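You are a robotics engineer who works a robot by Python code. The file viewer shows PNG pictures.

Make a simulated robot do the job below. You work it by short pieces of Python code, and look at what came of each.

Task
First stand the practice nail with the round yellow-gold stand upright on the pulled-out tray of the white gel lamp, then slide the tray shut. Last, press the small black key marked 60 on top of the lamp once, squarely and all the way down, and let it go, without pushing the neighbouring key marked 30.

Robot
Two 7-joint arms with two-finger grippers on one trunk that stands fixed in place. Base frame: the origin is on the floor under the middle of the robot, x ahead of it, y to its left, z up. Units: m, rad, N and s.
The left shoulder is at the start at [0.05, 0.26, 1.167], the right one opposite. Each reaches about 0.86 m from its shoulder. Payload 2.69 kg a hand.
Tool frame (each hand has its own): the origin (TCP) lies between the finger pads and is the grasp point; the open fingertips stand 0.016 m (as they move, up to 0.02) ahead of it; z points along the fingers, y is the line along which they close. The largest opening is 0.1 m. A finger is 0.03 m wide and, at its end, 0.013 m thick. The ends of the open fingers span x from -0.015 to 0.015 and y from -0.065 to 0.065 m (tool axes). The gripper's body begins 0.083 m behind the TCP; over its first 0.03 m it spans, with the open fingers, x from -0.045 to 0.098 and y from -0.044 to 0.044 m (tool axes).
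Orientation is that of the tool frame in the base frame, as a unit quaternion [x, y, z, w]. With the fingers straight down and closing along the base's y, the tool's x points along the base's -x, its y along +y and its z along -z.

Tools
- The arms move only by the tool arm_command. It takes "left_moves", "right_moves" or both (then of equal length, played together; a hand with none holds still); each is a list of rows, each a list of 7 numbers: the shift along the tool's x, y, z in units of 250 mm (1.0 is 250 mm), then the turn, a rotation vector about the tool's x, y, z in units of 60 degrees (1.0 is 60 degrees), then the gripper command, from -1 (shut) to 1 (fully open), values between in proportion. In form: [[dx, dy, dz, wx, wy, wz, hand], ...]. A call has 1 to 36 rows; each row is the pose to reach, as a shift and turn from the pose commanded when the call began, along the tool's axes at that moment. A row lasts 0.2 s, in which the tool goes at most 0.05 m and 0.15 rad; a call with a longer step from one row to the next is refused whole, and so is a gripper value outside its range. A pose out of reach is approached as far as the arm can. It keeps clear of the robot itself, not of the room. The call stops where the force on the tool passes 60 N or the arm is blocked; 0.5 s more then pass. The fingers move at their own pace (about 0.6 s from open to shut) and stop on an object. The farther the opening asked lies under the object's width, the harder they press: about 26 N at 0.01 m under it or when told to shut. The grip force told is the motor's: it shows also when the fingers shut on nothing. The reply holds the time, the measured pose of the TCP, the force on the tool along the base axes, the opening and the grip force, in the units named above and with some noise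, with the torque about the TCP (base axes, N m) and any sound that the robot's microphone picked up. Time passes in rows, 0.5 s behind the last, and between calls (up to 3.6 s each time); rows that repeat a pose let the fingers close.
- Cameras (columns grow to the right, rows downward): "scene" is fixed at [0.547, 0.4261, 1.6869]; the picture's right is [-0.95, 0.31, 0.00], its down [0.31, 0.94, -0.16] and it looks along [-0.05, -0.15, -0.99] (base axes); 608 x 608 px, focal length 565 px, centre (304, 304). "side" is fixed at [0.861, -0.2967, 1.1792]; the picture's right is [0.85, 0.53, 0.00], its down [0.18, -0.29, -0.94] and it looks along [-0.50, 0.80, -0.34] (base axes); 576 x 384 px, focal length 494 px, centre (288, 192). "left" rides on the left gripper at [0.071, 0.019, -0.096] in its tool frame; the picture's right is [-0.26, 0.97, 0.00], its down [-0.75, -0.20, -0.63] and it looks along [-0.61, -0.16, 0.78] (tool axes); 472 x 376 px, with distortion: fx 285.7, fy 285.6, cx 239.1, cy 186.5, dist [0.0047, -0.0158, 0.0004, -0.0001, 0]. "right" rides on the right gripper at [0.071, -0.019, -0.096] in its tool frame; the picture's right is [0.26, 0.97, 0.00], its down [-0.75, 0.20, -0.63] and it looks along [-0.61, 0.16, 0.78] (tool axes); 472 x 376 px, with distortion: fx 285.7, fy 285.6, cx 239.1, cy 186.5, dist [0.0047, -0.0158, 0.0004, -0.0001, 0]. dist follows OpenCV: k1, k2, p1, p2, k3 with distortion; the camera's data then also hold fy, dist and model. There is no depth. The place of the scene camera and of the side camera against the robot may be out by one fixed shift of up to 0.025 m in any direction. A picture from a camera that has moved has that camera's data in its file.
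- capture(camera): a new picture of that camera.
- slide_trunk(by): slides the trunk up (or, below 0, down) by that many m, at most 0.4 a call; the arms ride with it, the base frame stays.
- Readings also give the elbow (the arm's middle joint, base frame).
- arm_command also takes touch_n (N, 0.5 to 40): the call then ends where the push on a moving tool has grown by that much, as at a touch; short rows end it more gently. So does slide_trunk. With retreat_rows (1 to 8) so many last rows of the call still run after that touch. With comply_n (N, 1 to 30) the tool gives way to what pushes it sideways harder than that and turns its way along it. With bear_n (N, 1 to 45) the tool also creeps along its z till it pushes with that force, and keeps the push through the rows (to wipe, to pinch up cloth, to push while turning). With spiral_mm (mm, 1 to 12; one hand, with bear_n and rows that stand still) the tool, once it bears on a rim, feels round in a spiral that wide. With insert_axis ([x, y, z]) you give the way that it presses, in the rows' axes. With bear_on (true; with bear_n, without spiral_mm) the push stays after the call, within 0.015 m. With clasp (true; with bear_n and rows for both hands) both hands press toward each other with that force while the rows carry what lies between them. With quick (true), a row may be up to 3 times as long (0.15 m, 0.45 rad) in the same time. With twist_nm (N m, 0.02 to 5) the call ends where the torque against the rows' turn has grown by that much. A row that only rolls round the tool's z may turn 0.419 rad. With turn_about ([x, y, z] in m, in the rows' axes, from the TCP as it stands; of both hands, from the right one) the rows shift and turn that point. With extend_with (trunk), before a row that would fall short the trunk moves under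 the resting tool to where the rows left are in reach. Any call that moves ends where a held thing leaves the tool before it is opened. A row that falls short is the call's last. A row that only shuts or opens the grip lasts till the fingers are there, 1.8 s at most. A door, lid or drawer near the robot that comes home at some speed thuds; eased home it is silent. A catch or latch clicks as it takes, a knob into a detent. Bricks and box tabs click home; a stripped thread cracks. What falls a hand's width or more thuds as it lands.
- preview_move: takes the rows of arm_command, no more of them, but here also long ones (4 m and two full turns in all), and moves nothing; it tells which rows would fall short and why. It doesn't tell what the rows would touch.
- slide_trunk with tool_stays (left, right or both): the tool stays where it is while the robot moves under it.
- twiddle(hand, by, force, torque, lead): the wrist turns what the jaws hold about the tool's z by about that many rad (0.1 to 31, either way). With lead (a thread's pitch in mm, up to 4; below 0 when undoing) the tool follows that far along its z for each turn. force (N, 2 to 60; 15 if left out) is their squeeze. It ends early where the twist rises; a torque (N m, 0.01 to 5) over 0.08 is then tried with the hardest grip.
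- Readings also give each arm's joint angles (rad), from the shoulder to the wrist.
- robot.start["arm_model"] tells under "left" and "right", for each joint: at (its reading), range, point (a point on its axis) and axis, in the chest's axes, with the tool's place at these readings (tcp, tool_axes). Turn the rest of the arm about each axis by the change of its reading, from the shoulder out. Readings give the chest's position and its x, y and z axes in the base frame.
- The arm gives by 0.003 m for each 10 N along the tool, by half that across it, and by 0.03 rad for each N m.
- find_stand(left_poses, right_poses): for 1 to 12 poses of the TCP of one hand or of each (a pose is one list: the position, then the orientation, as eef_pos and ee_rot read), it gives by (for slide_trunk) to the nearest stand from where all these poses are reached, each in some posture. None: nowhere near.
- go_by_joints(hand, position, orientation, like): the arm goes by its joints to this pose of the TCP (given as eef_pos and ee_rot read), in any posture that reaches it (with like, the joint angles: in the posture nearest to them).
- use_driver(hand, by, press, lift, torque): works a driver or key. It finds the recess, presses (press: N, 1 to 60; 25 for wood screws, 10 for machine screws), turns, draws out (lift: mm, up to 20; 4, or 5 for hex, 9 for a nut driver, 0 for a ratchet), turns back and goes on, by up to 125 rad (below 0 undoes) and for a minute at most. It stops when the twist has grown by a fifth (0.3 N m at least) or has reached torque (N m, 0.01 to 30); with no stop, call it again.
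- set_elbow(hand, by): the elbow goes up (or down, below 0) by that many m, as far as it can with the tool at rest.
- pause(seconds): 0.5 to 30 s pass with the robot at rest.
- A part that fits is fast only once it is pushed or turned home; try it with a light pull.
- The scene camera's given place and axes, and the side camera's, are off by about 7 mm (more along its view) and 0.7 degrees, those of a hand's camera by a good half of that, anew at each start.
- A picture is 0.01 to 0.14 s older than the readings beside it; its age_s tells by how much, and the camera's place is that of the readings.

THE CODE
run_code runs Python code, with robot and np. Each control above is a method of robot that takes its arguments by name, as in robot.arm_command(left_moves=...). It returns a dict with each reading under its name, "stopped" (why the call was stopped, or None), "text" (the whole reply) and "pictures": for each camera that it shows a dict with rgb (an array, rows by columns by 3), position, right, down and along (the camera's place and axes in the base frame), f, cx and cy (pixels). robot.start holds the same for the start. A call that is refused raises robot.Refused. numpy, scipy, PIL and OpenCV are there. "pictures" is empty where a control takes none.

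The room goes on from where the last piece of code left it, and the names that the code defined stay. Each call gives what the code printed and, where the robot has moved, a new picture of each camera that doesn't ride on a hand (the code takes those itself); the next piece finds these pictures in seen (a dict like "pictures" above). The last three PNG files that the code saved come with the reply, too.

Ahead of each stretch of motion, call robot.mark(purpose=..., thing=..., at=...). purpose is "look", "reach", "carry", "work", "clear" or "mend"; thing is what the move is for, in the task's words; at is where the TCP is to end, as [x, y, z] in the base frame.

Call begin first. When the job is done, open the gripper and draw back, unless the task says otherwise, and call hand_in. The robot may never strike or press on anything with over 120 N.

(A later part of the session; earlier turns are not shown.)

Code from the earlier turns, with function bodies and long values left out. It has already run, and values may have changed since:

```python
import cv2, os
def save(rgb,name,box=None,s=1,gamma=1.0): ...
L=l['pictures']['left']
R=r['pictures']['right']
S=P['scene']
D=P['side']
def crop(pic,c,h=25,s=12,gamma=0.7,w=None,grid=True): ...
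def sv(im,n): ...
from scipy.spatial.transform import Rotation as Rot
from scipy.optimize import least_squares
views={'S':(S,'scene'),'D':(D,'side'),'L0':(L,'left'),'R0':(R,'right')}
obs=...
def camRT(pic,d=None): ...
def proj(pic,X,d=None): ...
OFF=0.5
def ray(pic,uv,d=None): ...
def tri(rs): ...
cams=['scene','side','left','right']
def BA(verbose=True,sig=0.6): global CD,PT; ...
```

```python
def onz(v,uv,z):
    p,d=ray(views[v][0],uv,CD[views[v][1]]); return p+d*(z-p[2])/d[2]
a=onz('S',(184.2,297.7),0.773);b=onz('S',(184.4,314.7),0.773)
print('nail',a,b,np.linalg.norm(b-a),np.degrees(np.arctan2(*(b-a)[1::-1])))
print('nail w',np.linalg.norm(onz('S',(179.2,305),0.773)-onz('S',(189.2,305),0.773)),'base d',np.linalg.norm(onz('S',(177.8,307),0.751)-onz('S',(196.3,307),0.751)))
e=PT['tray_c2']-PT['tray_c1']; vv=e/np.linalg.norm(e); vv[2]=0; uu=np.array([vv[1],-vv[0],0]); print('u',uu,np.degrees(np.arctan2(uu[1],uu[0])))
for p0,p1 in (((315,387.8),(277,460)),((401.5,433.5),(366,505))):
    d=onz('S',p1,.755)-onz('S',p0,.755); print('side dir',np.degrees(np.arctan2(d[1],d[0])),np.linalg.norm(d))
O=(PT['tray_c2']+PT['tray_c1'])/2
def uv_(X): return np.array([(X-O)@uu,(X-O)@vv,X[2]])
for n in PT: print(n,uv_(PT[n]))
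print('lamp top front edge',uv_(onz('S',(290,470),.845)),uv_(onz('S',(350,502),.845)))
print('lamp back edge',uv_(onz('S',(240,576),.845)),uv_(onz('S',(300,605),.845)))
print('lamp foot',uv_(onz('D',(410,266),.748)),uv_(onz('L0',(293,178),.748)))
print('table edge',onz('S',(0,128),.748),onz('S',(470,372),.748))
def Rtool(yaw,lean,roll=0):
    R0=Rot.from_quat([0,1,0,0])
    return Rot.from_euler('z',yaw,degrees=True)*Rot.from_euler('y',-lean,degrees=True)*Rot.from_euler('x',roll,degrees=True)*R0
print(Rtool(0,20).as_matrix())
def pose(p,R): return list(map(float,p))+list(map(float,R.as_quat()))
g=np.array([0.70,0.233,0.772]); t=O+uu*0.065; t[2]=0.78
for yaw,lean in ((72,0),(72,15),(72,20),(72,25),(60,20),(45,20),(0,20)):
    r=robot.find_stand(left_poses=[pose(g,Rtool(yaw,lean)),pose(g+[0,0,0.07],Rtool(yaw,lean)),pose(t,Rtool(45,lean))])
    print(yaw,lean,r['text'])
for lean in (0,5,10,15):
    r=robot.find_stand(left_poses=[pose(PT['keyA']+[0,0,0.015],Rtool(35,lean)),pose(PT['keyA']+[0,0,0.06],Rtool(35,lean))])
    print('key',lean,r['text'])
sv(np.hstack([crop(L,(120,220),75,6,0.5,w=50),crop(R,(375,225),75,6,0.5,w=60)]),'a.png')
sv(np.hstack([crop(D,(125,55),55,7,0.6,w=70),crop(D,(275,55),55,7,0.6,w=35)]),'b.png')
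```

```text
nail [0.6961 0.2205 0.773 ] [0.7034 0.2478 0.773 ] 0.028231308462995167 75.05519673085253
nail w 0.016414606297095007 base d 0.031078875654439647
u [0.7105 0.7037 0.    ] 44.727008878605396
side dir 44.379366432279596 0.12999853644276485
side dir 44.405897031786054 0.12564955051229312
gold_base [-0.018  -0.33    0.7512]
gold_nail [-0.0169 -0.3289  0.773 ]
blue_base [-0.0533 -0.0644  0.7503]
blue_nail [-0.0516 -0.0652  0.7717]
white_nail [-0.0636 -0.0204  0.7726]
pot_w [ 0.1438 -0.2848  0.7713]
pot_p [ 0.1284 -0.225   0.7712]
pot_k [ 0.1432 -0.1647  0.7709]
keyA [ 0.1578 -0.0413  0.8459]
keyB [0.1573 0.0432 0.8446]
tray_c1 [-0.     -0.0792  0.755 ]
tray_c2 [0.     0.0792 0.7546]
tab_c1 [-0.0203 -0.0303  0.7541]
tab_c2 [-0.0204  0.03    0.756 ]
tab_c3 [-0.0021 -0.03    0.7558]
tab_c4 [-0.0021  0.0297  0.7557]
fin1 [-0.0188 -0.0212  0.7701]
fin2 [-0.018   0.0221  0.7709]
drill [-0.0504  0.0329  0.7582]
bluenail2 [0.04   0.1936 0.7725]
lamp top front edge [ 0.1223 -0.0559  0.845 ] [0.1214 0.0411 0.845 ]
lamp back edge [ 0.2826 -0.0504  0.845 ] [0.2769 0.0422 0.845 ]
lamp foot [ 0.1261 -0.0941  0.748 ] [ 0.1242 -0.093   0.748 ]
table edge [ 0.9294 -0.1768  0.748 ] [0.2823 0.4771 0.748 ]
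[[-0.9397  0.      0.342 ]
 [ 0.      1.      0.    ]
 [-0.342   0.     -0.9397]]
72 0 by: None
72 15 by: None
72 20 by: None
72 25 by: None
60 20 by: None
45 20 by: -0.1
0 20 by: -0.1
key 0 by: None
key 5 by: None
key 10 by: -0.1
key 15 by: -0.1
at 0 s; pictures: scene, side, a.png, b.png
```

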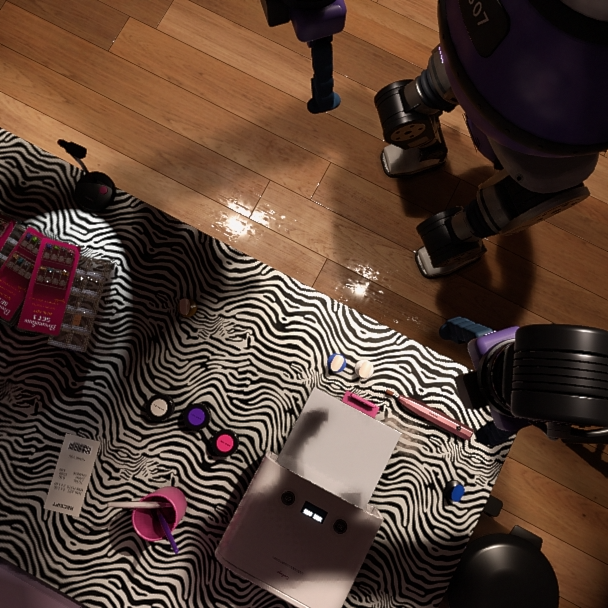

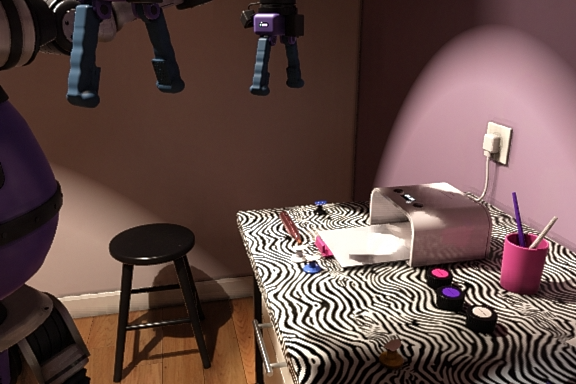

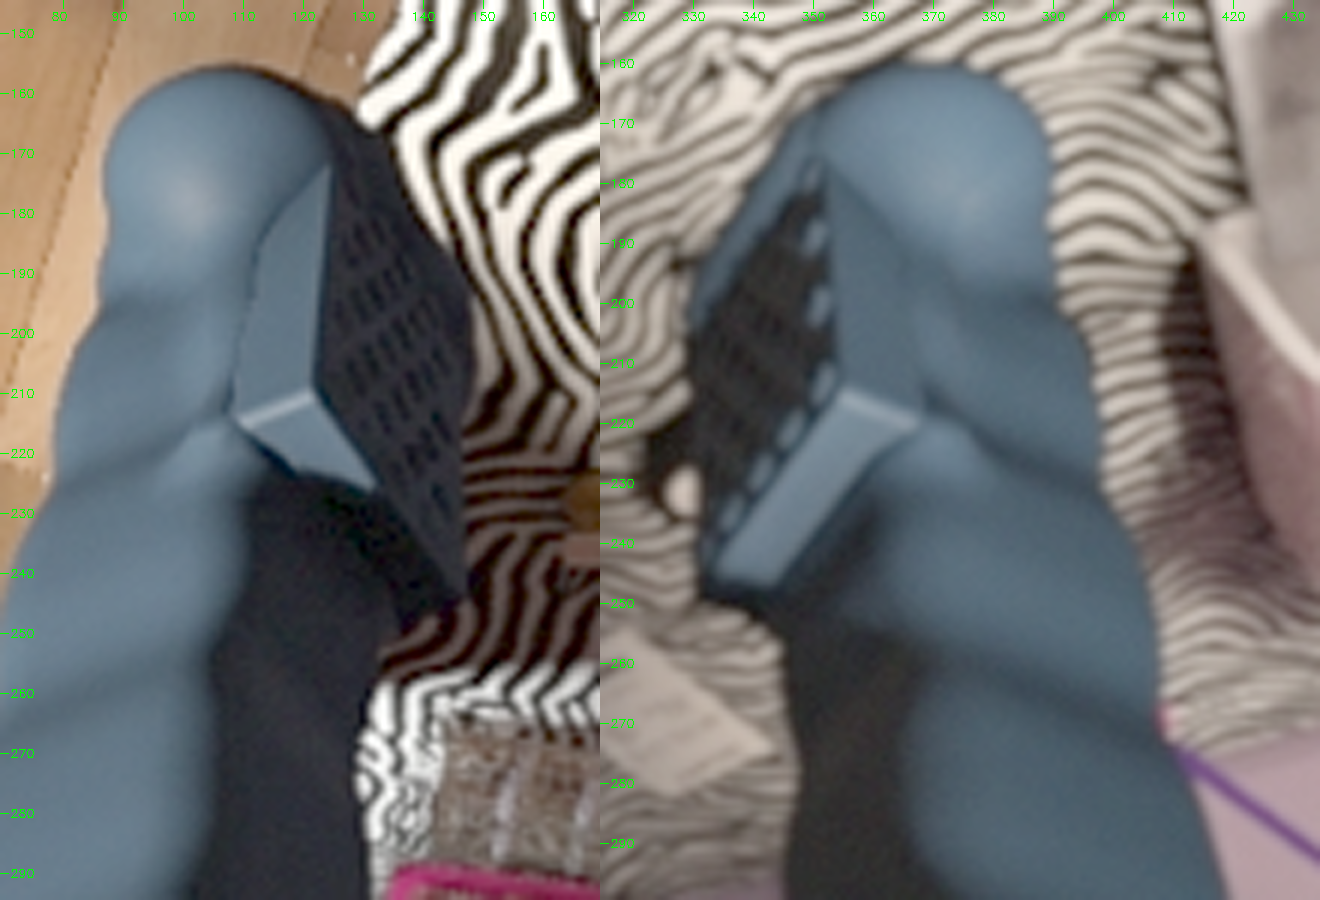

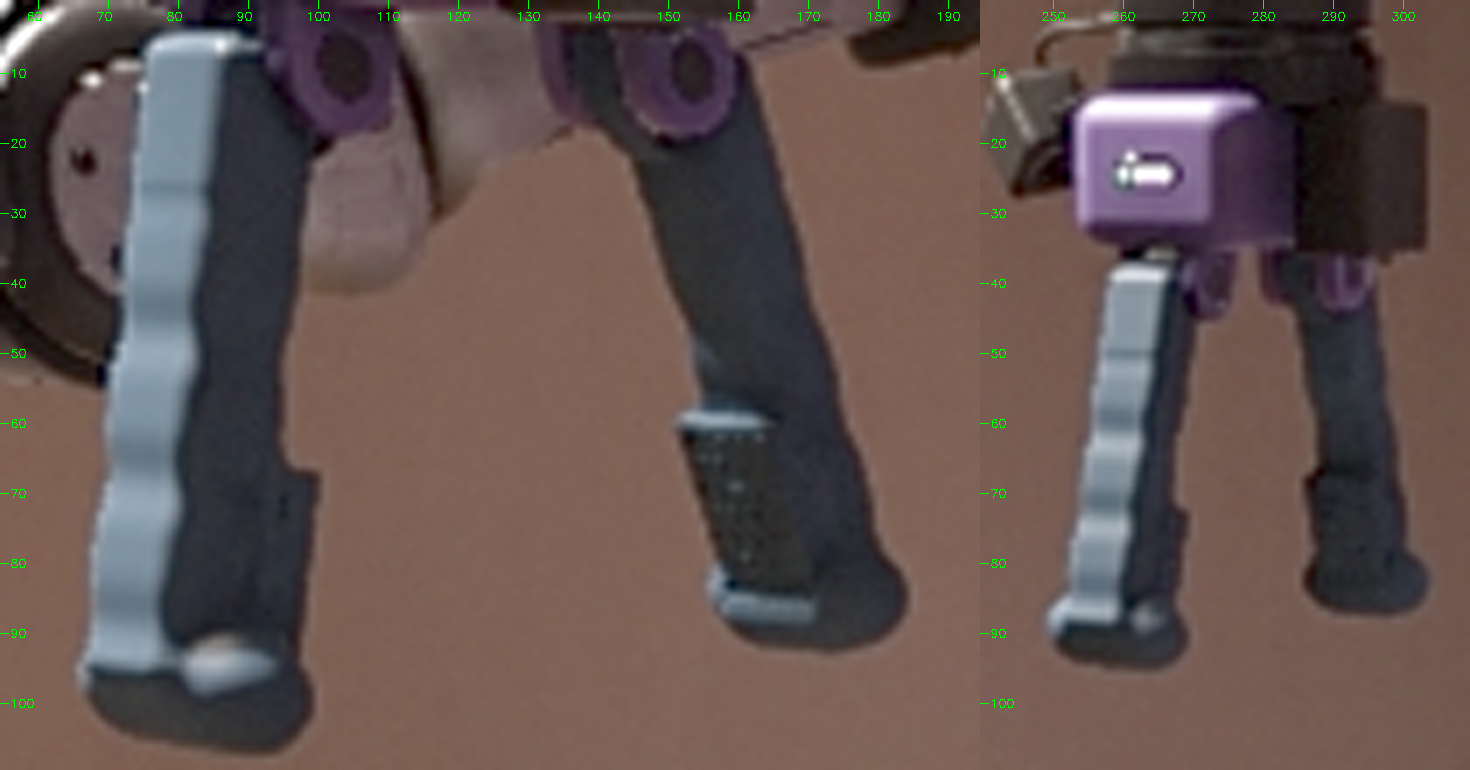

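```python
nail=np.array([0.70,0.2335,0.7715])
sh=np.array([0.05,0.26,1.017])
for yaw,lean,roll in ((75,20,8),(75,20,-8),(75,25,6),(75,25,-6),(70,22,6),(70,22,-6),(65,22,4),(65,22,-4),(65,25,0),(60,25,0),(55,22,0),(68,22,-8),(68,22,8)):
    Rg=Rtool(yaw,lean,roll); z=Rg.as_matrix()[:,2]
    g=nail-0.005*z
    r=robot.find_stand(left_poses=[pose(g,Rg),pose(g+[0,0,0.04],Rg)])
    print(yaw,lean,roll,'wrist dist %.3f'%np.linalg.norm(g-0.205*z-sh),r['text'])
```

```text
75 20 8 wrist dist 0.670 by: None
75 20 -8 wrist dist 0.612 by: -0.2
75 25 6 wrist dist 0.661 by: None
75 25 -6 wrist dist 0.618 by: -0.2
70 22 6 wrist dist 0.655 by: None
70 22 -6 wrist dist 0.612 by: -0.2
65 22 4 wrist dist 0.641 by: None
65 22 -4 wrist dist 0.613 by: -0.2
65 25 0 wrist dist 0.624 by: None
60 25 0 wrist dist 0.617 by: -0.2
55 22 0 wrist dist 0.614 by: -0.2
68 22 -8 wrist dist 0.602 by: -0.2
68 22 8 wrist dist 0.659 by: None
at 0 s; pictures: scene, side
```

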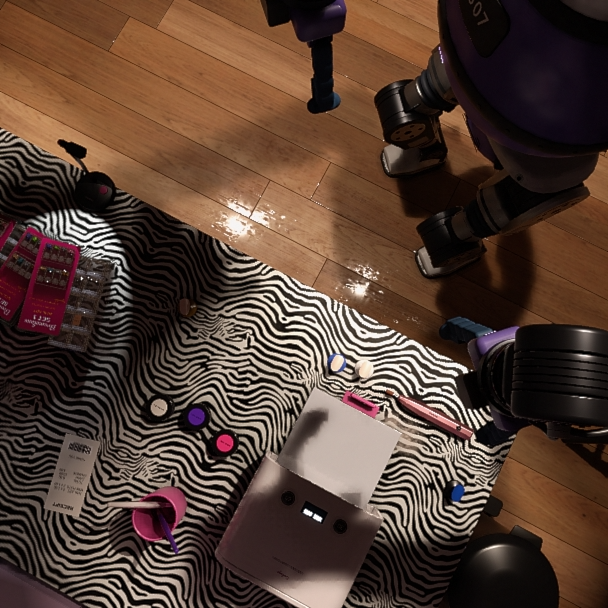

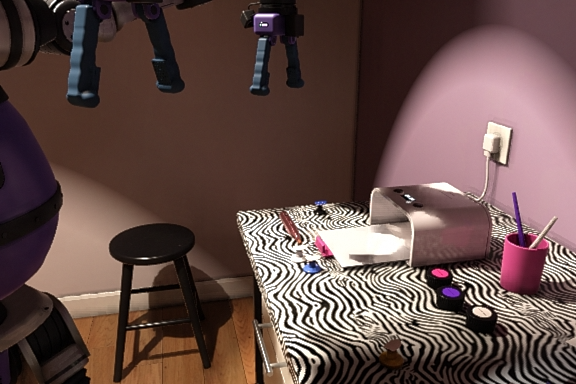

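```python
from scipy.spatial.transform import Slerp, RotationSpline
from scipy.interpolate import CubicSpline, PchipInterpolator
def cur(r): return np.array(r['left_eef_pos']),Rot.from_quat(r['left_ee_rot'])
def mkrows(p0,R0,poses,grips):
    rows=[]
    for (p,Rr),g in zip(poses,grips):
        rows.append([float(x) for x in list(R0.inv().apply(p-p0)/0.25)+list((R0.inv()*Rr).as_rotvec()/np.radians(60))+[g]])
    return rows
def gcmd(w): return float(np.clip(w/0.05-1,-1,1))
def path(p0,R0,wps,n,g0,g1,gspan=(0,1)):
    ps=[p0]+[np.array(w[0]) for w in wps]; Rs=[R0]+[w[1] for w in wps]
    d=[max(np.linalg.norm(ps[i+1]-ps[i]),0.3*(Rs[i].inv()*Rs[i+1]).magnitude(),1e-5) for i in range(len(wps))]
    s=np.r_[0,np.cumsum(d)]/sum(d)
    fp=PchipInterpolator(s,np.array(ps)); fr=PchipInterpolator(s,np.array([(R0.inv()*x).as_rotvec() for x in Rs]))
    t=np.arange(1,n+1)/n; tt=0.4*t+0.6*(0.5-0.5*np.cos(np.pi*t))
    poses=[(fp(x),R0*Rot.from_rotvec(fr(x))) for x in tt]
    gr=[g0+(g1-g0)*float(np.clip((x-gspan[0])/(gspan[1]-gspan[0]),0,1)) for x in t]
    rows=mkrows(p0,R0,poses,gr)
    A=np.vstack([np.zeros(7),rows]); st=np.diff(A,axis=0)
    print('max step %.3f m %.3f rad'%(np.linalg.norm(st[:,:3],axis=1).max()*.25,np.linalg.norm(st[:,3:6],axis=1).max()*np.radians(60)))
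    return rows
Rg=Rtool(68,22,-6); zg=Rg.as_matrix()[:,2]
g=nail-0.005*zg
pre=g-0.055*zg
robot.mark(purpose='reach',thing='practice nail with the round yellow-gold stand',at=[float(x) for x in g])
r=robot.slide_trunk(by=-0.17)
print(r['text'])
p0,R0=cur(r)
mid=(p0+pre)/2+[0,0,0.02]
rows=path(p0,R0,[(mid,Slerp([0,1],Rot.concatenate([R0,Rg]))(0.5)),(pre,Rg)],14,1,gcmd(0.05))
print(robot.preview_move(left_moves=rows)['text'])
```

```text
t: 2.7
left_eef_pos: [0.3712, 0.4672, 0.8988]
left_ee_rot: [-0.001, 1.0, 0.0, 0.001]
left_wrist_force: [0.5, 0.2, -0.1]
left_moment: [0.03, 0.01, 0.03]
left_finger_gap: 0.1
left_grasp_force: 0.1
left_joint angles: [-0.033, 1.808, 0.197, 1.955, 1.852, -1.63, 0.422]
left_elbow: [0.0741, 0.5795, 1.0806]
right_eef_pos: [0.4402, 0.0674, 0.9438]
right_ee_rot: [0.0, 1.0, -0.001, 0.0]
right_wrist_force: [0.2, 0.0, 0.5]
right_moment: [-0.01, 0.02, -0.01]
right_finger_gap: 0.0998
right_grasp_force: 0.1
right_joint angles: [1.801, -0.009, -1.396, 1.358, -1.377, 1.784, -1.735]
right_elbow: [0.3703, -0.2393, 1.0792]
trunk travel left (down, up): [-0.055, 0.268]
chest position: [0.0003, -0.0007, 0.9992]
chest axes: [[1.0, 0.0, -0.0001], [0.0, 1.0, 0.0], [0.0001, 0.0, 1.0]]
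max step 0.039 m 0.117 rad
left hand would fall short: row 10, 11, 12, 13, 14 (row 10: joint 1, 2 at its end (1 is at the shoulder); short by 0.008 m and 0.017 rad; another posture of the arm reaches the last pose; with extend_with the robot looks for a place from which the rows are in reach)
at 3 s; pictures: scene, side
```

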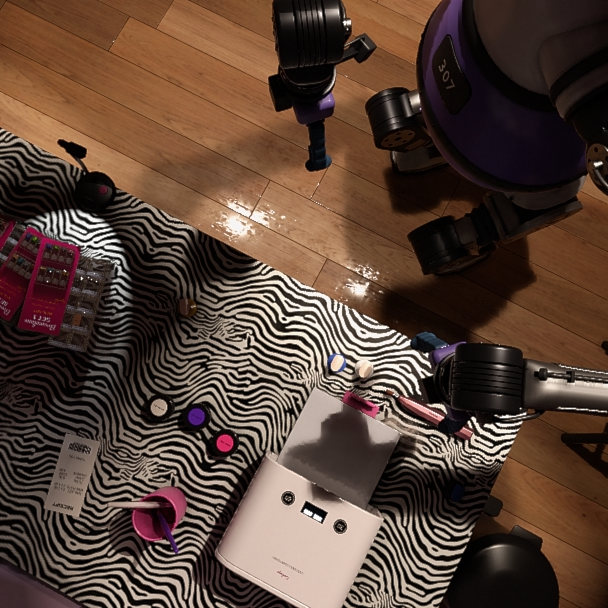

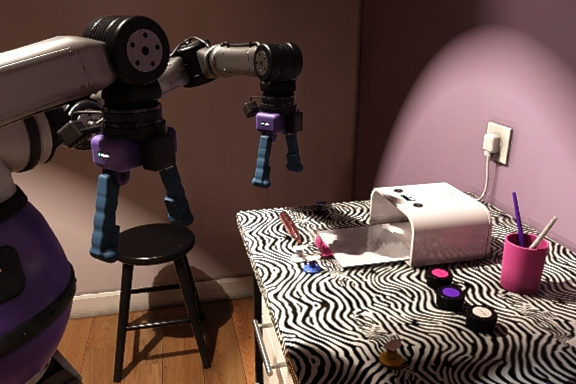

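```python
S1=seen['scene'];D1=seen['side']
sv(np.vstack([np.rot90(crop(S1,(314,513),28,12,0.8,w=45,grid=False),2),crop(D1,(408,198),18,12,1.0,w=45)]),'a.png')
AM=robot.start['arm_model']['left']
q_at=np.array(AM['at']);rng=np.array(AM['range']);pts=np.array(AM['point']);axs=np.array(AM['axis']);axs/=np.linalg.norm(axs,axis=1)[:,None]
T0R=Rot.from_matrix(np.array(AM['tool_axes']).T)
chest=np.array(r['chest position'])
def FK(q,full=False):
    Rm=Rot.identity();t=np.zeros(3);J=[]
    for i in range(7):
        J.append(Rm.apply(pts[i])+t+chest)
        Ri=Rot.from_rotvec(axs[i]*(q[i]-q_at[i])); ti=pts[i]-Ri.apply(pts[i])
        t=Rm.apply(ti)+t; Rm=Rm*Ri
    p=Rm.apply(AM['tcp'])+t+chest
    return (p,Rm*T0R,np.array(J)) if full else (p,Rm*T0R)
q0=np.array(r['left_joint angles']); print(FK(q0)[0],r['left_eef_pos'])
def IK(p,Rr,qi,w=0.002):
    def f(q):
        a,b=FK(q); return np.r_[a-p,0.3*(Rr.inv()*b).as_rotvec(),w*(q-qi)]
    s=least_squares(f,np.clip(qi,rng[:,0]+0.051,rng[:,1]-0.051),bounds=(rng[:,0]+0.05,rng[:,1]-0.05))
    return s.x,np.linalg.norm(s.fun[:6])
rs=np.random.RandomState(0); sols=[]
for k in range(40):
    q,e=IK(pre,Rg,rs.uniform(rng[:,0],rng[:,1]),0.0005)
    if e<1e-3: sols.append(q)
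sols.append(IK(pre,Rg,q0)[0])
sols.sort(key=lambda q:np.abs(q-q0).sum())
for q in sols[:20]: print(q,FK(q,True)[2][3],np.abs(q-q0).sum())
```

```text
[0.3717 0.4667 0.8991] [0.3712, 0.4672, 0.8988]
[-1.1019  2.5156  0.9834  1.5496  1.549  -1.1666  2.0246] [0.3026 0.4392 1.1145] 5.337340218721924
[ 1.1344 -0.2927  0.1843  0.9454 -0.6572 -1.8029  1.0796] [0.3459 0.1675 0.883 ] 7.630217697545983
[ 1.147  -0.0572 -0.2902  0.9455 -0.1194 -1.8954  1.3135] [0.3582 0.2347 0.8813] 7.670169923896626
[ 1.1622 -0.0137 -0.3816  0.9455 -0.0122 -1.8985  1.3635] [0.3604 0.2473 0.8852] 7.679136815105638
[ 1.215   0.0845 -0.6062  0.9455  0.2468 -1.8851  1.4837] [0.3652 0.2758 0.8997] 7.706126923088879
[ 1.247   0.1256 -0.7134  0.9455  0.3661 -1.8689  1.5373] [0.3671 0.2877 0.9089] 7.7224521506642425
[ 1.3015  0.1787 -0.8726  0.9456  0.536  -1.8349  1.6103] [0.3694 0.3029 0.9245] 7.751987105368189
[ 1.4178  0.2489 -1.1646  0.9456  0.8254 -1.7482  1.7199] [0.3721 0.3228 0.9576] 7.8237490864649475
[ 1.1484 -0.3465  0.2992  0.9454 -0.7762 -1.7654  1.0356] [0.3431 0.1527 0.8886] 7.82493365891699
[ 1.4323  0.2546 -1.1985  0.9455  0.8571 -1.7366  1.7304] [0.3723 0.3244 0.9617] 7.83344292872653
[ 1.15   -0.3514  0.31    0.9454 -0.787  -1.7617  1.0318] [0.3428 0.1514 0.8892] 7.845494233989286
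[ 1.1501 -0.3514  0.31    0.9454 -0.7871 -1.7617  1.0318] [0.3428 0.1514 0.8892] 7.845630206433627
[ 1.1501 -0.3514  0.31    0.9454 -0.7871 -1.7617  1.0318] [0.3428 0.1514 0.8892] 7.845646807024178
[ 1.1501 -0.3514  0.31    0.9453 -0.7871 -1.7617  1.0318] [0.3428 0.1514 0.8892] 7.845705731722073
[ 1.516   0.2777 -1.3881  0.9456  1.0302 -1.6665  1.7816] [0.3728 0.3309 0.9852] 7.891816396114006
[ 1.9773  0.0925 -2.5156  0.9454  2.0623 -1.1626  1.794 ] [0.3595 0.2781 1.1148] 9.497661692919387
[ 1.15   -0.3514  0.3102  0.9456  2.3543  1.7616 -2.1101] [0.3428 0.1514 0.8892] 10.891142783516962
[ 1.15   -0.3514  0.3102  0.9455  2.3543  1.7616 -2.1101] [0.3428 0.1514 0.8892] 10.891224581366629
[ 1.1288 -0.1462 -0.1105  0.9455  2.8123  1.8745 -1.9243] [0.3536 0.209  0.8777] 11.24410699423997
[ 1.1288 -0.1462 -0.1105  0.9455  2.8123  1.8745 -1.9243] [0.3536 0.209  0.8777] 11.24412730260226
at 3 s; pictures: a.png
```

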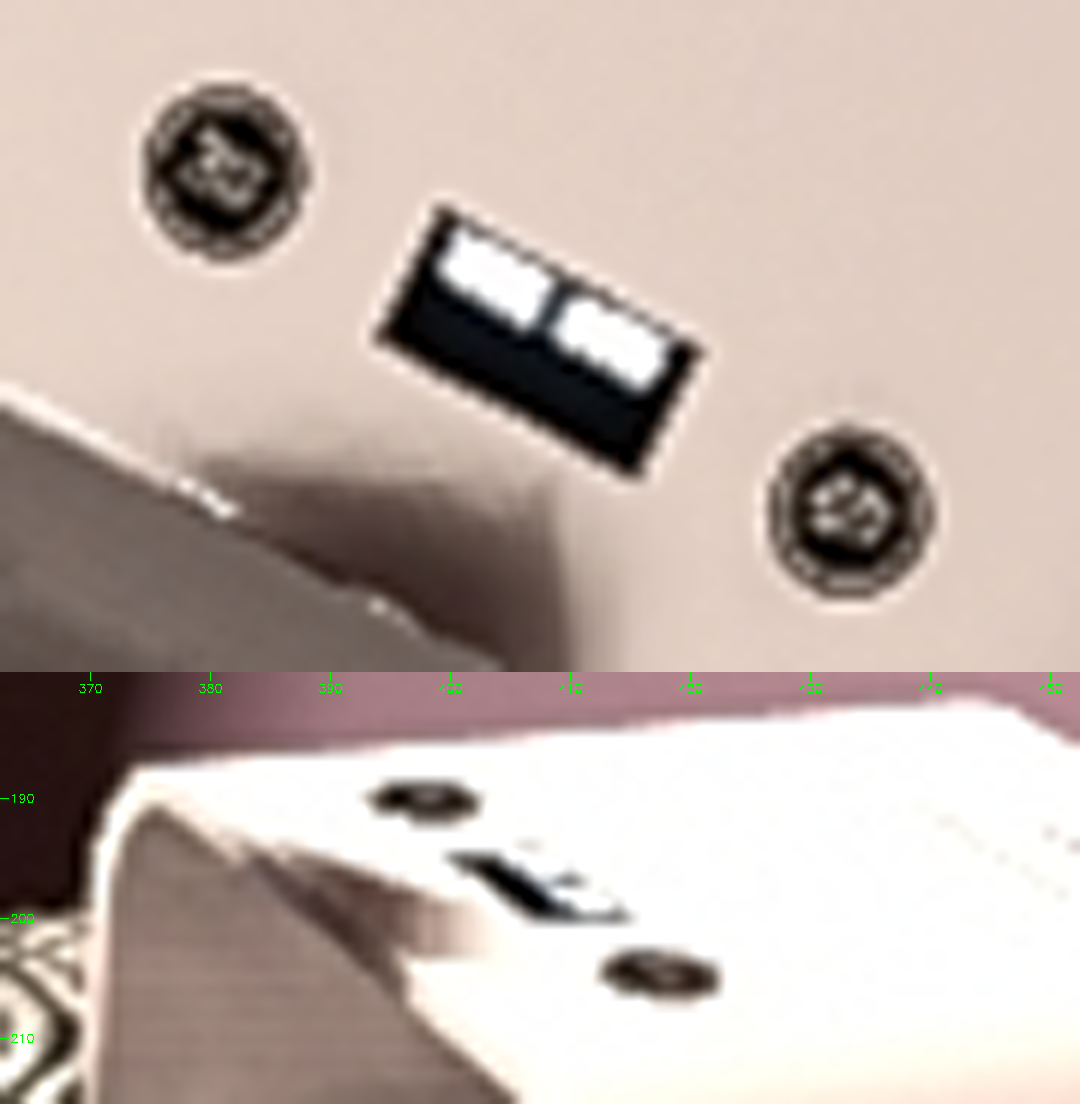

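```python
pre=g-0.075*zg
print(pre)
for qi in ([1.516,0.2777,-1.3881,0.9456,1.0302,-1.6665,1.7816],[1.3015,0.1787,-0.8726,0.9456,0.536,-1.8349,1.6103]):
    q1,e=IK(pre,Rg,np.array(qi)); print('q1',q1,e)
    for t in np.linspace(0,1,11):
        p,Rr,J=FK(q0+(q1-q0)*t,True)
        low=min(Rr.apply([x,y,0.018])[2] for x in(-.015,.015) for y in(-.065,.065))+p[2]
        print('%.1f'%t,p,'low %.3f'%low,'z',Rr.as_matrix()[:,2],'elbow',J[3],'wrist',J[5],'uv',uv_(p)[:2])
```

```text
[0.6811 0.209  0.8453]
q1 [ 1.5418  0.2755 -1.3789  0.9661  1.0415 -1.7037  1.7914] 1.060310330896225e-06
0.0 [0.3717 0.4667 0.8991] low 0.881 z [-0.0008  0.0001 -1.    ] elbow [0.0726 0.5792 1.0798] wrist [0.3718 0.4666 1.1041] uv [-0.0865  0.0675]
0.1 [0.3846 0.4982 0.871 ] low 0.847 z [ 0.043  -0.0888 -0.9951] elbow [0.0666 0.5881 1.0299] wrist [0.3758 0.5164 1.075 ] uv [-0.0551  0.0808]
0.2 [0.403  0.5114 0.8336] low 0.804 z [ 0.0656 -0.1699 -0.9833] elbow [0.0764 0.5884 0.9805] wrist [0.3895 0.5462 1.0351] uv [-0.0328  0.0773]
0.3 [0.4292 0.5044 0.7937] low 0.760 z [ 0.0666 -0.2364 -0.9694] elbow [0.101  0.58   0.9366] wrist [0.4155 0.5529 0.9925] uv [-0.0191  0.0539]
0.4 [0.4629 0.4787 0.7588] low 0.724 z [ 0.0489 -0.2789 -0.9591] elbow [0.1378 0.5632 0.9027] wrist [0.4529 0.5359 0.9554] uv [-0.0132  0.0119]
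0.5 [0.5016 0.4385 0.7346] low 0.701 z [ 0.0209 -0.2868 -0.9578] elbow [0.1831 0.5386 0.8822] wrist [0.4973 0.4973 0.9309] uv [-0.014  -0.0439]
0.6 [0.5418 0.3895 0.7244] low 0.694 z [-0.0037 -0.2514 -0.9679] elbow [0.2322 0.5068 0.8769] wrist [0.5426 0.441  0.9228] uv [-0.0199 -0.107 ]
0.7 [0.5811 0.3379 0.7297] low 0.704 z [-0.0073 -0.1682 -0.9857] elbow [0.2801 0.469  0.8873] wrist [0.5826 0.3724 0.9318] uv [-0.0283 -0.1713]
0.8 [0.6179 0.2889 0.751 ] low 0.730 z [ 0.0269 -0.0396 -0.9989] elbow [0.3222 0.4261 0.9122] wrist [0.6124 0.297  0.9558] uv [-0.0367 -0.2321]
0.9 [0.6516 0.2457 0.789 ] low 0.766 z [ 0.1092  0.1243 -0.9862] elbow [0.3542 0.3794 0.9489] wrist [0.6293 0.2202 0.9912] uv [-0.0431 -0.2865]
1.0 [0.6811 0.209  0.8453] low 0.817 z [ 0.2365  0.3063 -0.9221] elbow [0.3732 0.3302 0.9937] wrist [0.6326 0.1462 1.0343] uv [-0.048  -0.3333]
q1 [ 1.3242  0.173  -0.8663  0.9661  0.5429 -1.8769  1.617 ] 1.0681637697694898e-06
0.0 [0.3717 0.4667 0.8991] low 0.881 z [-0.0008  0.0001 -1.    ] elbow [0.0726 0.5792 1.0798] wrist [0.3718 0.4666 1.1041] uv [-0.0865  0.0675]
0.1 [0.3892 0.5061 0.8778] low 0.855 z [ 0.07   -0.0463 -0.9965] elbow [0.0674 0.5883 1.0272] wrist [0.3748 0.5155 1.0821] uv [-0.0464  0.0832]
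0.2 [0.4091 0.53   0.8457] low 0.819 z [ 0.1114 -0.0879 -0.9899] elbow [0.0768 0.588  0.9748] wrist [0.3862 0.548  1.0487] uv [-0.0154  0.0862]
0.3 [0.4351 0.5353 0.8086] low 0.779 z [ 0.1269 -0.1237 -0.9842] elbow [0.0999 0.5782 0.9272] wrist [0.4091 0.5606 1.0103] uv [0.0068 0.0716]
0.4 [0.4683 0.5212 0.7732] low 0.743 z [ 0.1217 -0.1483 -0.9814] elbow [0.1345 0.5592 0.8885] wrist [0.4433 0.5515 0.9744] uv [0.0205 0.0382]
0.5 [0.5075 0.4895 0.7463] low 0.716 z [ 0.1037 -0.1532 -0.9827] elbow [0.1776 0.5317 0.8616] wrist [0.4862 0.5209 0.9478] uv [ 0.026  -0.0118]
0.6 [0.5497 0.4439 0.7328] low 0.705 z [ 0.0835 -0.1292 -0.9881] elbow [0.2249 0.4964 0.8488] wrist [0.5326 0.4704 0.9354] uv [ 0.024  -0.0739]
0.7 [0.5913 0.3891 0.7356] low 0.711 z [ 0.0747 -0.0695 -0.9948] elbow [0.2722 0.4543 0.8507] wrist [0.576  0.4033 0.9395] uv [ 0.0149 -0.1422]
0.8 [0.6289 0.3294 0.7556] low 0.732 z [ 0.0913  0.0275 -0.9954] elbow [0.3149 0.4068 0.8667] wrist [0.6103 0.3238 0.9597] uv [-0.0003 -0.211 ]
0.9 [0.6597 0.2687 0.7926] low 0.768 z [ 0.1443  0.1567 -0.977 ] elbow [0.349  0.3552 0.8947] wrist [0.6302 0.2365 0.9929] uv [-0.0212 -0.2759]
1.0 [0.6811 0.209  0.8453] low 0.817 z [ 0.2365  0.3063 -0.9221] elbow [0.3713 0.3011 0.9318] wrist [0.6326 0.1462 1.0343] uv [-0.048  -0.3333]
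at 3 s; pictures: none, as the robot has not moved
```

```python
pre=g-0.06*zg
def sl(t): return Slerp([0,1],Rot.concatenate([R0,Rg]))(t)
for name,wps in {
 'late turn':[((p0+pre)/2+[0,0,0.02],sl(0.15)),(pre,Rg)],
 'early turn':[((p0+pre)/2+[0,0,0.02],sl(0.85)),(pre,Rg)],
 'inward':[([0.47,0.30,0.88],sl(0.4)),(pre,Rg)],
 'outward':[([0.58,0.40,0.88],sl(0.5)),(pre,Rg)],
 'lean first':[([0.52,0.36,0.86],Rtool(10,25)),(pre,Rg)],
 'low':[([0.50,0.35,0.84],sl(0.5)),(pre,Rg)]}.items():
    rows=path(p0,R0,wps,22,1,0)
    print(name,robot.preview_move(left_moves=rows)['text'])
def IKel(p,Rr,qi,ez):
    def f(q):
        a,b,J=FK(q,True); return np.r_[a-p,0.3*(Rr.inv()*b).as_rotvec(),0.2*(J[3][2]-ez),1e-4*(q-qi)]
    return least_squares(f,qi).x
for dz in (0.08,0.12,0.16):
    q=q0.copy()
    for e in np.linspace(0,dz,5)[1:]: q=IKel(p0,R0,q,1.08-e)
    print('dz',dz,q,FK(q,True)[2][3])
    for t in np.linspace(0,1,31)[1:]:
        q,e=IK(p0+(pre-p0)*t,sl(t),q)
        if round(t*30)%6==0: print('   ',q,FK(q,True)[2][3],round(e,4))
```

```text
max step 0.026 m 0.102 rad
late turn left hand would fall short: row 15, 16, 17, 18, 19, 20, 21, 22 (row 15: joint 1, 2 at its end (1 is at the shoulder); short by 0.019 m and 0.087 rad; another posture of the arm reaches the last pose; with extend_with the robot looks for a place from which the rows are in reach)
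max step 0.027 m 0.104 rad
early turn left hand would fall short: row 17, 18, 19, 20, 21, 22 (row 17: joint 1, 2 at its end (1 is at the shoulder); short by 0.014 m and 0.017 rad; another posture of the arm reaches the last pose; with extend_with the robot looks for a place from which the rows are in reach)
max step 0.025 m 0.076 rad
inward left hand would fall short: row 16, 17, 18, 19, 20, 21, 22 (row 16: joint 1, 2 at its end (1 is at the shoulder); short by 0.011 m and 0.035 rad; another posture of the arm reaches the last pose; with extend_with the robot looks for a place from which the rows are in reach)
max step 0.024 m 0.074 rad
outward left hand would fall short: row 16, 17, 18, 19, 20, 21, 22 (row 16: joint 1, 2 at its end (1 is at the shoulder); short by 0.017 m and 0.052 rad; another posture of the arm reaches the last pose; with extend_with the robot looks for a place from which the rows are in reach)
max step 0.025 m 0.097 rad
lean first left hand would fall short: row 16, 17, 18, 19, 20, 21, 22 (row 16: joint 1, 2 at its end (1 is at the shoulder); short by 0.012 m and 0.052 rad; another posture of the arm reaches the last pose; with extend_with the robot looks for a place from which the rows are in reach)
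max step 0.025 m 0.076 rad
low left hand would fall short: row 16, 17, 18, 19, 20, 21, 22 (row 16: joint 1, 2 at its end (1 is at the shoulder); short by 0.013 m and 0.035 rad; another posture of the arm reaches the last pose; with extend_with the robot looks for a place from which the rows are in reach)
dz 0.08 [-1.8177  1.6433  2.1591  1.9573  1.6861 -1.892   0.4741] [0.0922 0.5873 1.    ]
    [-1.1019  1.8364  1.3069  1.9138  1.6742 -1.6655  0.8277] [0.1465 0.5727 1.042 ] 0.0
    [-1.1019  2.0756  1.1992  1.8102  1.6355 -1.5115  1.1691] [0.2105 0.5392 1.0722] 0.0
    [-1.1019  2.3482  1.0796  1.6349  1.638  -1.3795  1.4737] [0.2722 0.4822 1.101 ] 0.0
    [-1.1019  2.5156  0.998   1.5219  1.6326 -1.2662  1.7484] [0.3025 0.4391 1.1148] 0.0329
    [-1.1019  2.5156  0.9949  1.5496  1.5488 -1.1789  2.0244] [0.3025 0.4391 1.1148] 0.109
dz 0.12 [-2.4421  1.7607  2.8765  1.9572  1.5991 -2.0332  0.4851] [0.1084 0.5824 0.96  ]
    [-1.1019  1.8364  1.3069  1.9138  1.6742 -1.6655  0.8277] [0.1465 0.5727 1.042 ] 0.0
    [-1.1019  2.0756  1.1992  1.8102  1.6355 -1.5115  1.1691] [0.2105 0.5392 1.0722] 0.0
    [-1.1019  2.3482  1.0796  1.6349  1.638  -1.3795  1.4737] [0.2722 0.4822 1.101 ] 0.0
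    [-1.1019  2.5156  0.998   1.5219  1.6326 -1.2662  1.7484] [0.3025 0.4391 1.1148] 0.0329
    [-1.1019  2.5156  0.9949  1.5496  1.5488 -1.1789  2.0244] [0.3025 0.4391 1.1148] 0.109
dz 0.16 [-2.5367  1.9066  3.0723  1.9572  1.4992 -2.1851  0.4812] [0.1292 0.5704 0.92  ]
    [-1.1019  1.8364  1.3069  1.9138  1.6742 -1.6655  0.8277] [0.1465 0.5727 1.042 ] 0.0
    [-1.1019  2.0756  1.1992  1.8102  1.6355 -1.5115  1.1691] [0.2105 0.5392 1.0722] 0.0
    [-1.1019  2.3482  1.0796  1.6349  1.638  -1.3795  1.4737] [0.2722 0.4822 1.101 ] 0.0
    [-1.1019  2.5156  0.998   1.5219  1.6326 -1.2662  1.7484] [0.3025 0.4391 1.1148] 0.0329
    [-1.1019  2.5156  0.9949  1.5496  1.5488 -1.1789  2.0244] [0.3025 0.4391 1.1148] 0.109
at 3 s; pictures: scene, side
```

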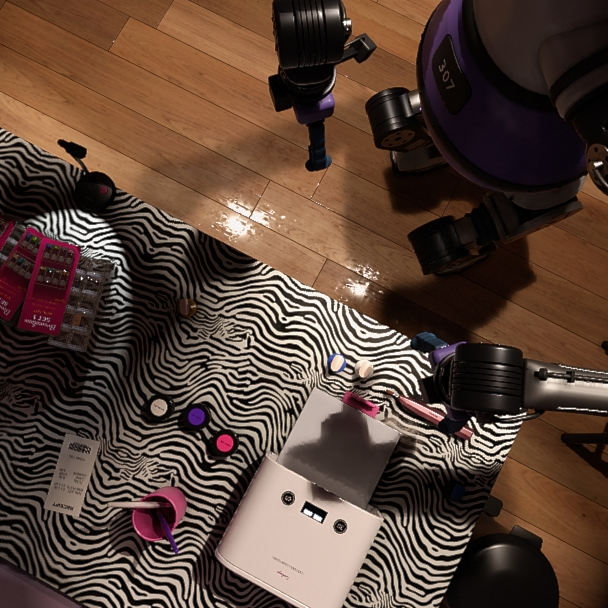

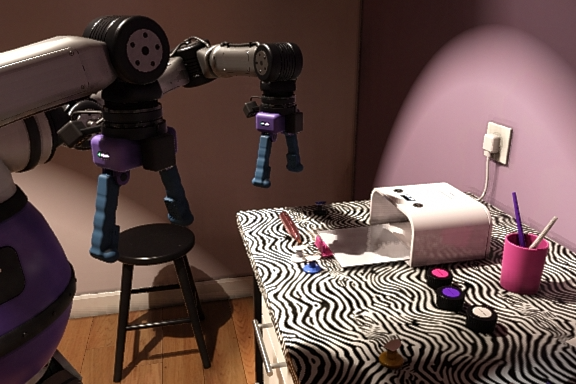

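```python
def IKb(p,Rr,qi,ez):
    def f(q):
        a,b,J=FK(q,True); return np.r_[a-p,0.3*(Rr.inv()*b).as_rotvec(),0.02*(J[3][2]-ez),1e-4*(q-qi)]
    s=least_squares(f,qi,bounds=(rng[:,0]+0.08,rng[:,1]-0.08)); return s.x,np.linalg.norm(s.fun[:6])
out=[]
for tgt,Rt in (([0.66,0.21,0.90],Rg),([0.66,0.21,0.95],Rg),([0.60,0.28,0.92],sl(0.7)),([0.52,0.35,0.92],sl(0.45)),([0.45,0.41,0.92],sl(0.25)),([0.42,0.43,0.91],sl(0.15))):
    for ez in (0.92,0.98,1.04,1.1,1.16):
        q1,e=IKb(np.array(tgt),Rt,np.array([1.4,0.6,-1.4,1.3,1.2,-1.6,1.3]),ez)
        tr=[FK(q0+(q1-q0)*t,True) for t in np.linspace(0,1,21)]
        Pp=np.array([x[0] for x in tr])
        print(tgt,ez,np.round(q1,2),'e %.4f'%e,'zmin %.3f zmax %.3f umax %.3f len %.2f straight %.2f'%(Pp[:,2].min(),Pp[:,2].max(),max(uv_(p)[0] for p in Pp),np.linalg.norm(np.diff(Pp,axis=0),axis=1).sum(),np.linalg.norm(Pp[-1]-Pp[0])),'elbow',np.round(tr[-1][2][3],2))
```

```text
[0.66, 0.21, 0.9] 0.92 [ 1.49  0.27 -1.08  1.07  0.84 -1.93  1.74] e 0.0000 zmin 0.765 zmax 0.900 umax -0.001 len 0.57 straight 0.39 elbow [0.37 0.33 0.98]
[0.66, 0.21, 0.9] 0.98 [ 1.49  0.27 -1.08  1.07  0.84 -1.93  1.74] e 0.0000 zmin 0.765 zmax 0.900 umax -0.001 len 0.57 straight 0.39 elbow [0.37 0.33 0.98]
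[0.66, 0.21, 0.9] 1.04 [ 1.69  0.33 -1.5   1.07  1.22 -1.74  1.85] e 0.0000 zmin 0.760 zmax 0.900 umax -0.030 len 0.55 straight 0.39 elbow [0.37 0.35 1.04]
[0.66, 0.21, 0.9] 1.1 [ 1.91  0.3  -1.93  1.07  1.58 -1.53  1.89] e 0.0000 zmin 0.751 zmax 0.900 umax -0.055 len 0.57 straight 0.39 elbow [0.35 0.34 1.1 ]
[0.66, 0.21, 0.9] 1.16 [ 2.13  0.15 -2.42  1.07  2.03 -1.28  1.82] e 0.0000 zmin 0.736 zmax 0.900 umax -0.062 len 0.64 straight 0.39 elbow [0.34 0.3  1.16]
[0.66, 0.21, 0.95] 0.92 [ 1.64  0.27 -1.2   1.    0.99 -1.93  1.73] e 0.0001 zmin 0.783 zmax 0.950 umax -0.004 len 0.57 straight 0.39 elbow [0.37 0.33 1.03]
[0.66, 0.21, 0.95] 0.98 [ 1.64  0.27 -1.2   1.    0.99 -1.93  1.73] e 0.0000 zmin 0.783 zmax 0.950 umax -0.004 len 0.57 straight 0.39 elbow [0.37 0.33 1.03]
[0.66, 0.21, 0.95] 1.04 [ 1.68  0.28 -1.29  1.    1.07 -1.89  1.76] e 0.0000 zmin 0.782 zmax 0.950 umax -0.011 len 0.57 straight 0.39 elbow [0.37 0.33 1.04]
[0.66, 0.21, 0.95] 1.1 [ 1.9   0.29 -1.75  1.    1.48 -1.68  1.82] e 0.0000 zmin 0.772 zmax 0.950 umax -0.042 len 0.57 straight 0.39 elbow [0.36 0.34 1.1 ]
[0.66, 0.21, 0.95] 1.16 [ 2.12  0.2  -2.25  1.    1.92 -1.44  1.79] e 0.0000 zmin 0.757 zmax 0.950 umax -0.062 len 0.62 straight 0.39 elbow [0.34 0.31 1.16]
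[0.6, 0.28, 0.92] 0.92 [ 1.53  0.61 -1.15  1.41  1.16 -1.93  1.47] e 0.0000 zmin 0.816 zmax 0.920 umax -0.030 len 0.41 straight 0.30 elbow [0.33 0.43 1.  ]
[0.6, 0.28, 0.92] 0.98 [ 1.53  0.61 -1.15  1.41  1.16 -1.93  1.47] e 0.0000 zmin 0.816 zmax 0.920 umax -0.030 len 0.41 straight 0.30 elbow [0.33 0.43 1.  ]
[0.6, 0.28, 0.92] 1.04 [ 1.71  0.65 -1.43  1.41  1.35 -1.78  1.52] e 0.0000 zmin 0.813 zmax 0.920 umax -0.044 len 0.41 straight 0.30 elbow [0.32 0.44 1.04]
[0.6, 0.28, 0.92] 1.1 [ 1.96  0.64 -1.83  1.41  1.59 -1.57  1.54] e 0.0000 zmin 0.806 zmax 0.920 umax -0.056 len 0.42 straight 0.30 elbow [0.31 0.44 1.1 ]
[0.6, 0.28, 0.92] 1.16 [ 2.2   0.55 -2.22  1.41  1.86 -1.35  1.51] e 0.0000 zmin 0.796 zmax 0.920 umax -0.056 len 0.46 straight 0.30 elbow [0.29 0.42 1.16]
[0.52, 0.35, 0.92] 0.92 [ 1.51  0.94 -1.11  1.7   1.39 -1.93  1.2 ] e 0.0000 zmin 0.851 zmax 0.920 umax -0.056 len 0.26 straight 0.19 elbow [0.26 0.51 0.99]
[0.52, 0.35, 0.92] 0.98 [ 1.51  0.94 -1.11  1.7   1.39 -1.93  1.2 ] e 0.0000 zmin 0.851 zmax 0.920 umax -0.056 len 0.26 straight 0.19 elbow [0.26 0.51 0.99]
[0.52, 0.35, 0.92] 1.04 [ 1.77  0.98 -1.47  1.7   1.53 -1.77  1.22] e 0.0000 zmin 0.847 zmax 0.920 umax -0.063 len 0.27 straight 0.19 elbow [0.25 0.52 1.04]
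[0.52, 0.35, 0.92] 1.1 [ 2.12  0.95 -1.94  1.7   1.7  -1.56  1.21] e 0.0000 zmin 0.837 zmax 0.920 umax -0.063 len 0.29 straight 0.19 elbow [0.23 0.52 1.1 ]
[0.52, 0.35, 0.92] 1.16 [ 2.4   0.84 -2.35  1.7   1.89 -1.35  1.16] e 0.0000 zmin 0.826 zmax 0.920 umax -0.063 len 0.35 straight 0.19 elbow [0.22 0.5  1.16]
[0.45, 0.41, 0.92] 0.92 [ 1.48  1.21 -1.07  1.85  1.55 -1.93  0.9 ] e 0.0000 zmin 0.876 zmax 0.920 umax -0.071 len 0.15 straight 0.10 elbow [0.18 0.56 1.  ]
[0.45, 0.41, 0.92] 0.98 [ 1.48  1.21 -1.07  1.85  1.55 -1.93  0.9 ] e 0.0000 zmin 0.876 zmax 0.920 umax -0.071 len 0.15 straight 0.10 elbow [0.18 0.56 1.  ]
[0.45, 0.41, 0.92] 1.04 [ 1.9   1.24 -1.59  1.85  1.66 -1.78  0.89] e 0.0000 zmin 0.868 zmax 0.920 umax -0.071 len 0.17 straight 0.10 elbow [0.17 0.57 1.04]
[0.45, 0.41, 0.92] 1.1 [ 2.44  1.17 -2.25  1.85  1.81 -1.57  0.86] e 0.0000 zmin 0.853 zmax 0.920 umax -0.071 len 0.21 straight 0.10 elbow [0.15 0.56 1.1 ]
[0.45, 0.41, 0.92] 1.16 [ 2.61  1.1  -2.49  1.85  1.89 -1.47  0.83] e 0.0000 zmin 0.845 zmax 0.920 umax -0.071 len 0.25 straight 0.10 elbow [0.15 0.55 1.13]
[0.42, 0.43, 0.91] 0.92 [ 1.38  1.31 -0.99  1.9   1.6  -1.93  0.75] e 0.0000 zmin 0.882 zmax 0.910 umax -0.078 len 0.11 straight 0.06 elbow [0.15 0.57 0.99]
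[0.42, 0.43, 0.91] 0.98 [ 1.38  1.31 -0.99  1.9   1.6  -1.93  0.75] e 0.0000 zmin 0.882 zmax 0.910 umax -0.078 len 0.11 straight 0.06 elbow [0.15 0.57 0.99]
[0.42, 0.43, 0.91] 1.04 [ 2.06  1.34 -1.77  1.9   1.71 -1.76  0.73] e 0.0000 zmin 0.870 zmax 0.910 umax -0.078 len 0.13 straight 0.06 elbow [0.14 0.58 1.04]
[0.42, 0.43, 0.91] 1.1 [ 2.65  1.24 -2.49  1.9   1.84 -1.56  0.69] e 0.0000 zmin 0.852 zmax 0.910 umax -0.078 len 0.19 straight 0.06 elbow [0.12 0.57 1.1 ]
[0.42, 0.43, 0.91] 1.16 [ 2.65  1.23 -2.49  1.9   1.84 -1.56  0.69] e 0.0000 zmin 0.852 zmax 0.910 umax -0.078 len 0.19 straight 0.06 elbow [0.12 0.57 1.1 ]
at 3 s; pictures: none, as the robot has not moved
```

```python
wp=np.array([0.485,0.38,0.915]);Rw=sl(0.36)
q1,e=IKb(wp,Rw,np.array([1.6,1.1,-1.3,1.8,1.5,-1.8,1.0]),1.02)
Pp=np.array([FK(q0+(q1-q0)*t)[0] for t in np.linspace(0,1,21)]); print(q1,e,Pp[:,2].min())
robot.mark(purpose='reach',thing='practice nail with the round yellow-gold stand',at=[float(x) for x in g])
r=robot.go_by_joints(hand='left',position=[float(x) for x in wp],orientation=[float(x) for x in Rw.as_quat()],like=[float(x) for x in q1])
print(r['text'])
L1=robot.capture(camera='left')['pictures']['left']; views['L1']=(L1,'left')
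sv(crop(L1,(236,188),188,2.5,0.8,w=236),'a.png')
p0,R0=cur(r)
rows=path(p0,R0,[((p0+pre)/2+[0,0,0.012],Slerp([0,1],Rot.concatenate([R0,Rg]))(0.55)),(pre,Rg)],10,1,gcmd(0.05))
print(robot.preview_move(left_moves=rows)['text'])
print(robot.preview_move(left_moves=rows+mkrows(p0,R0,[(g,Rg)],[0]))['text'])
```

```text
[ 1.6694  1.1101 -1.3382  1.7907  1.5401 -1.8212  1.0794] 3.922747260639208e-09 0.8591872308605266
t: 6.4
left_eef_pos: [0.4845, 0.3798, 0.9163]
left_ee_rot: [-0.207, 0.975, 0.025, 0.072]
left_wrist_force: [0.3, -0.6, -0.3]
left_moment: [0.03, 0.02, -0.02]
left_finger_gap: 0.1
left_grasp_force: 0.2
left_joint angles: [1.606, 1.1, -1.25, 1.789, 1.515, -1.859, 1.079]
left_elbow: [0.2146, 0.5458, 1.0096]
right_eef_pos: [0.4398, 0.0681, 0.9435]
right_ee_rot: [0.0, 1.0, -0.001, 0.0]
right_wrist_force: [0.6, -0.1, 0.4]
right_moment: [0.01, -0.01, 0.01]
right_finger_gap: 0.0998
right_grasp_force: 0.1
right_joint angles: [1.806, -0.009, -1.4, 1.358, -1.372, 1.78, -1.735]
right_elbow: [0.3706, -0.2385, 1.0785]
trunk travel left (down, up): [-0.055, 0.268]
chest position: [0.0009, -0.0002, 0.9975]
chest axes: [[1.0, 0.0, 0.0], [0.0, 1.0, -0.0001], [0.0, 0.0001, 1.0]]
max step 0.036 m 0.106 rad
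every row is in reach
every row is in reach
at 6 s; pictures: scene, side, a.png
```

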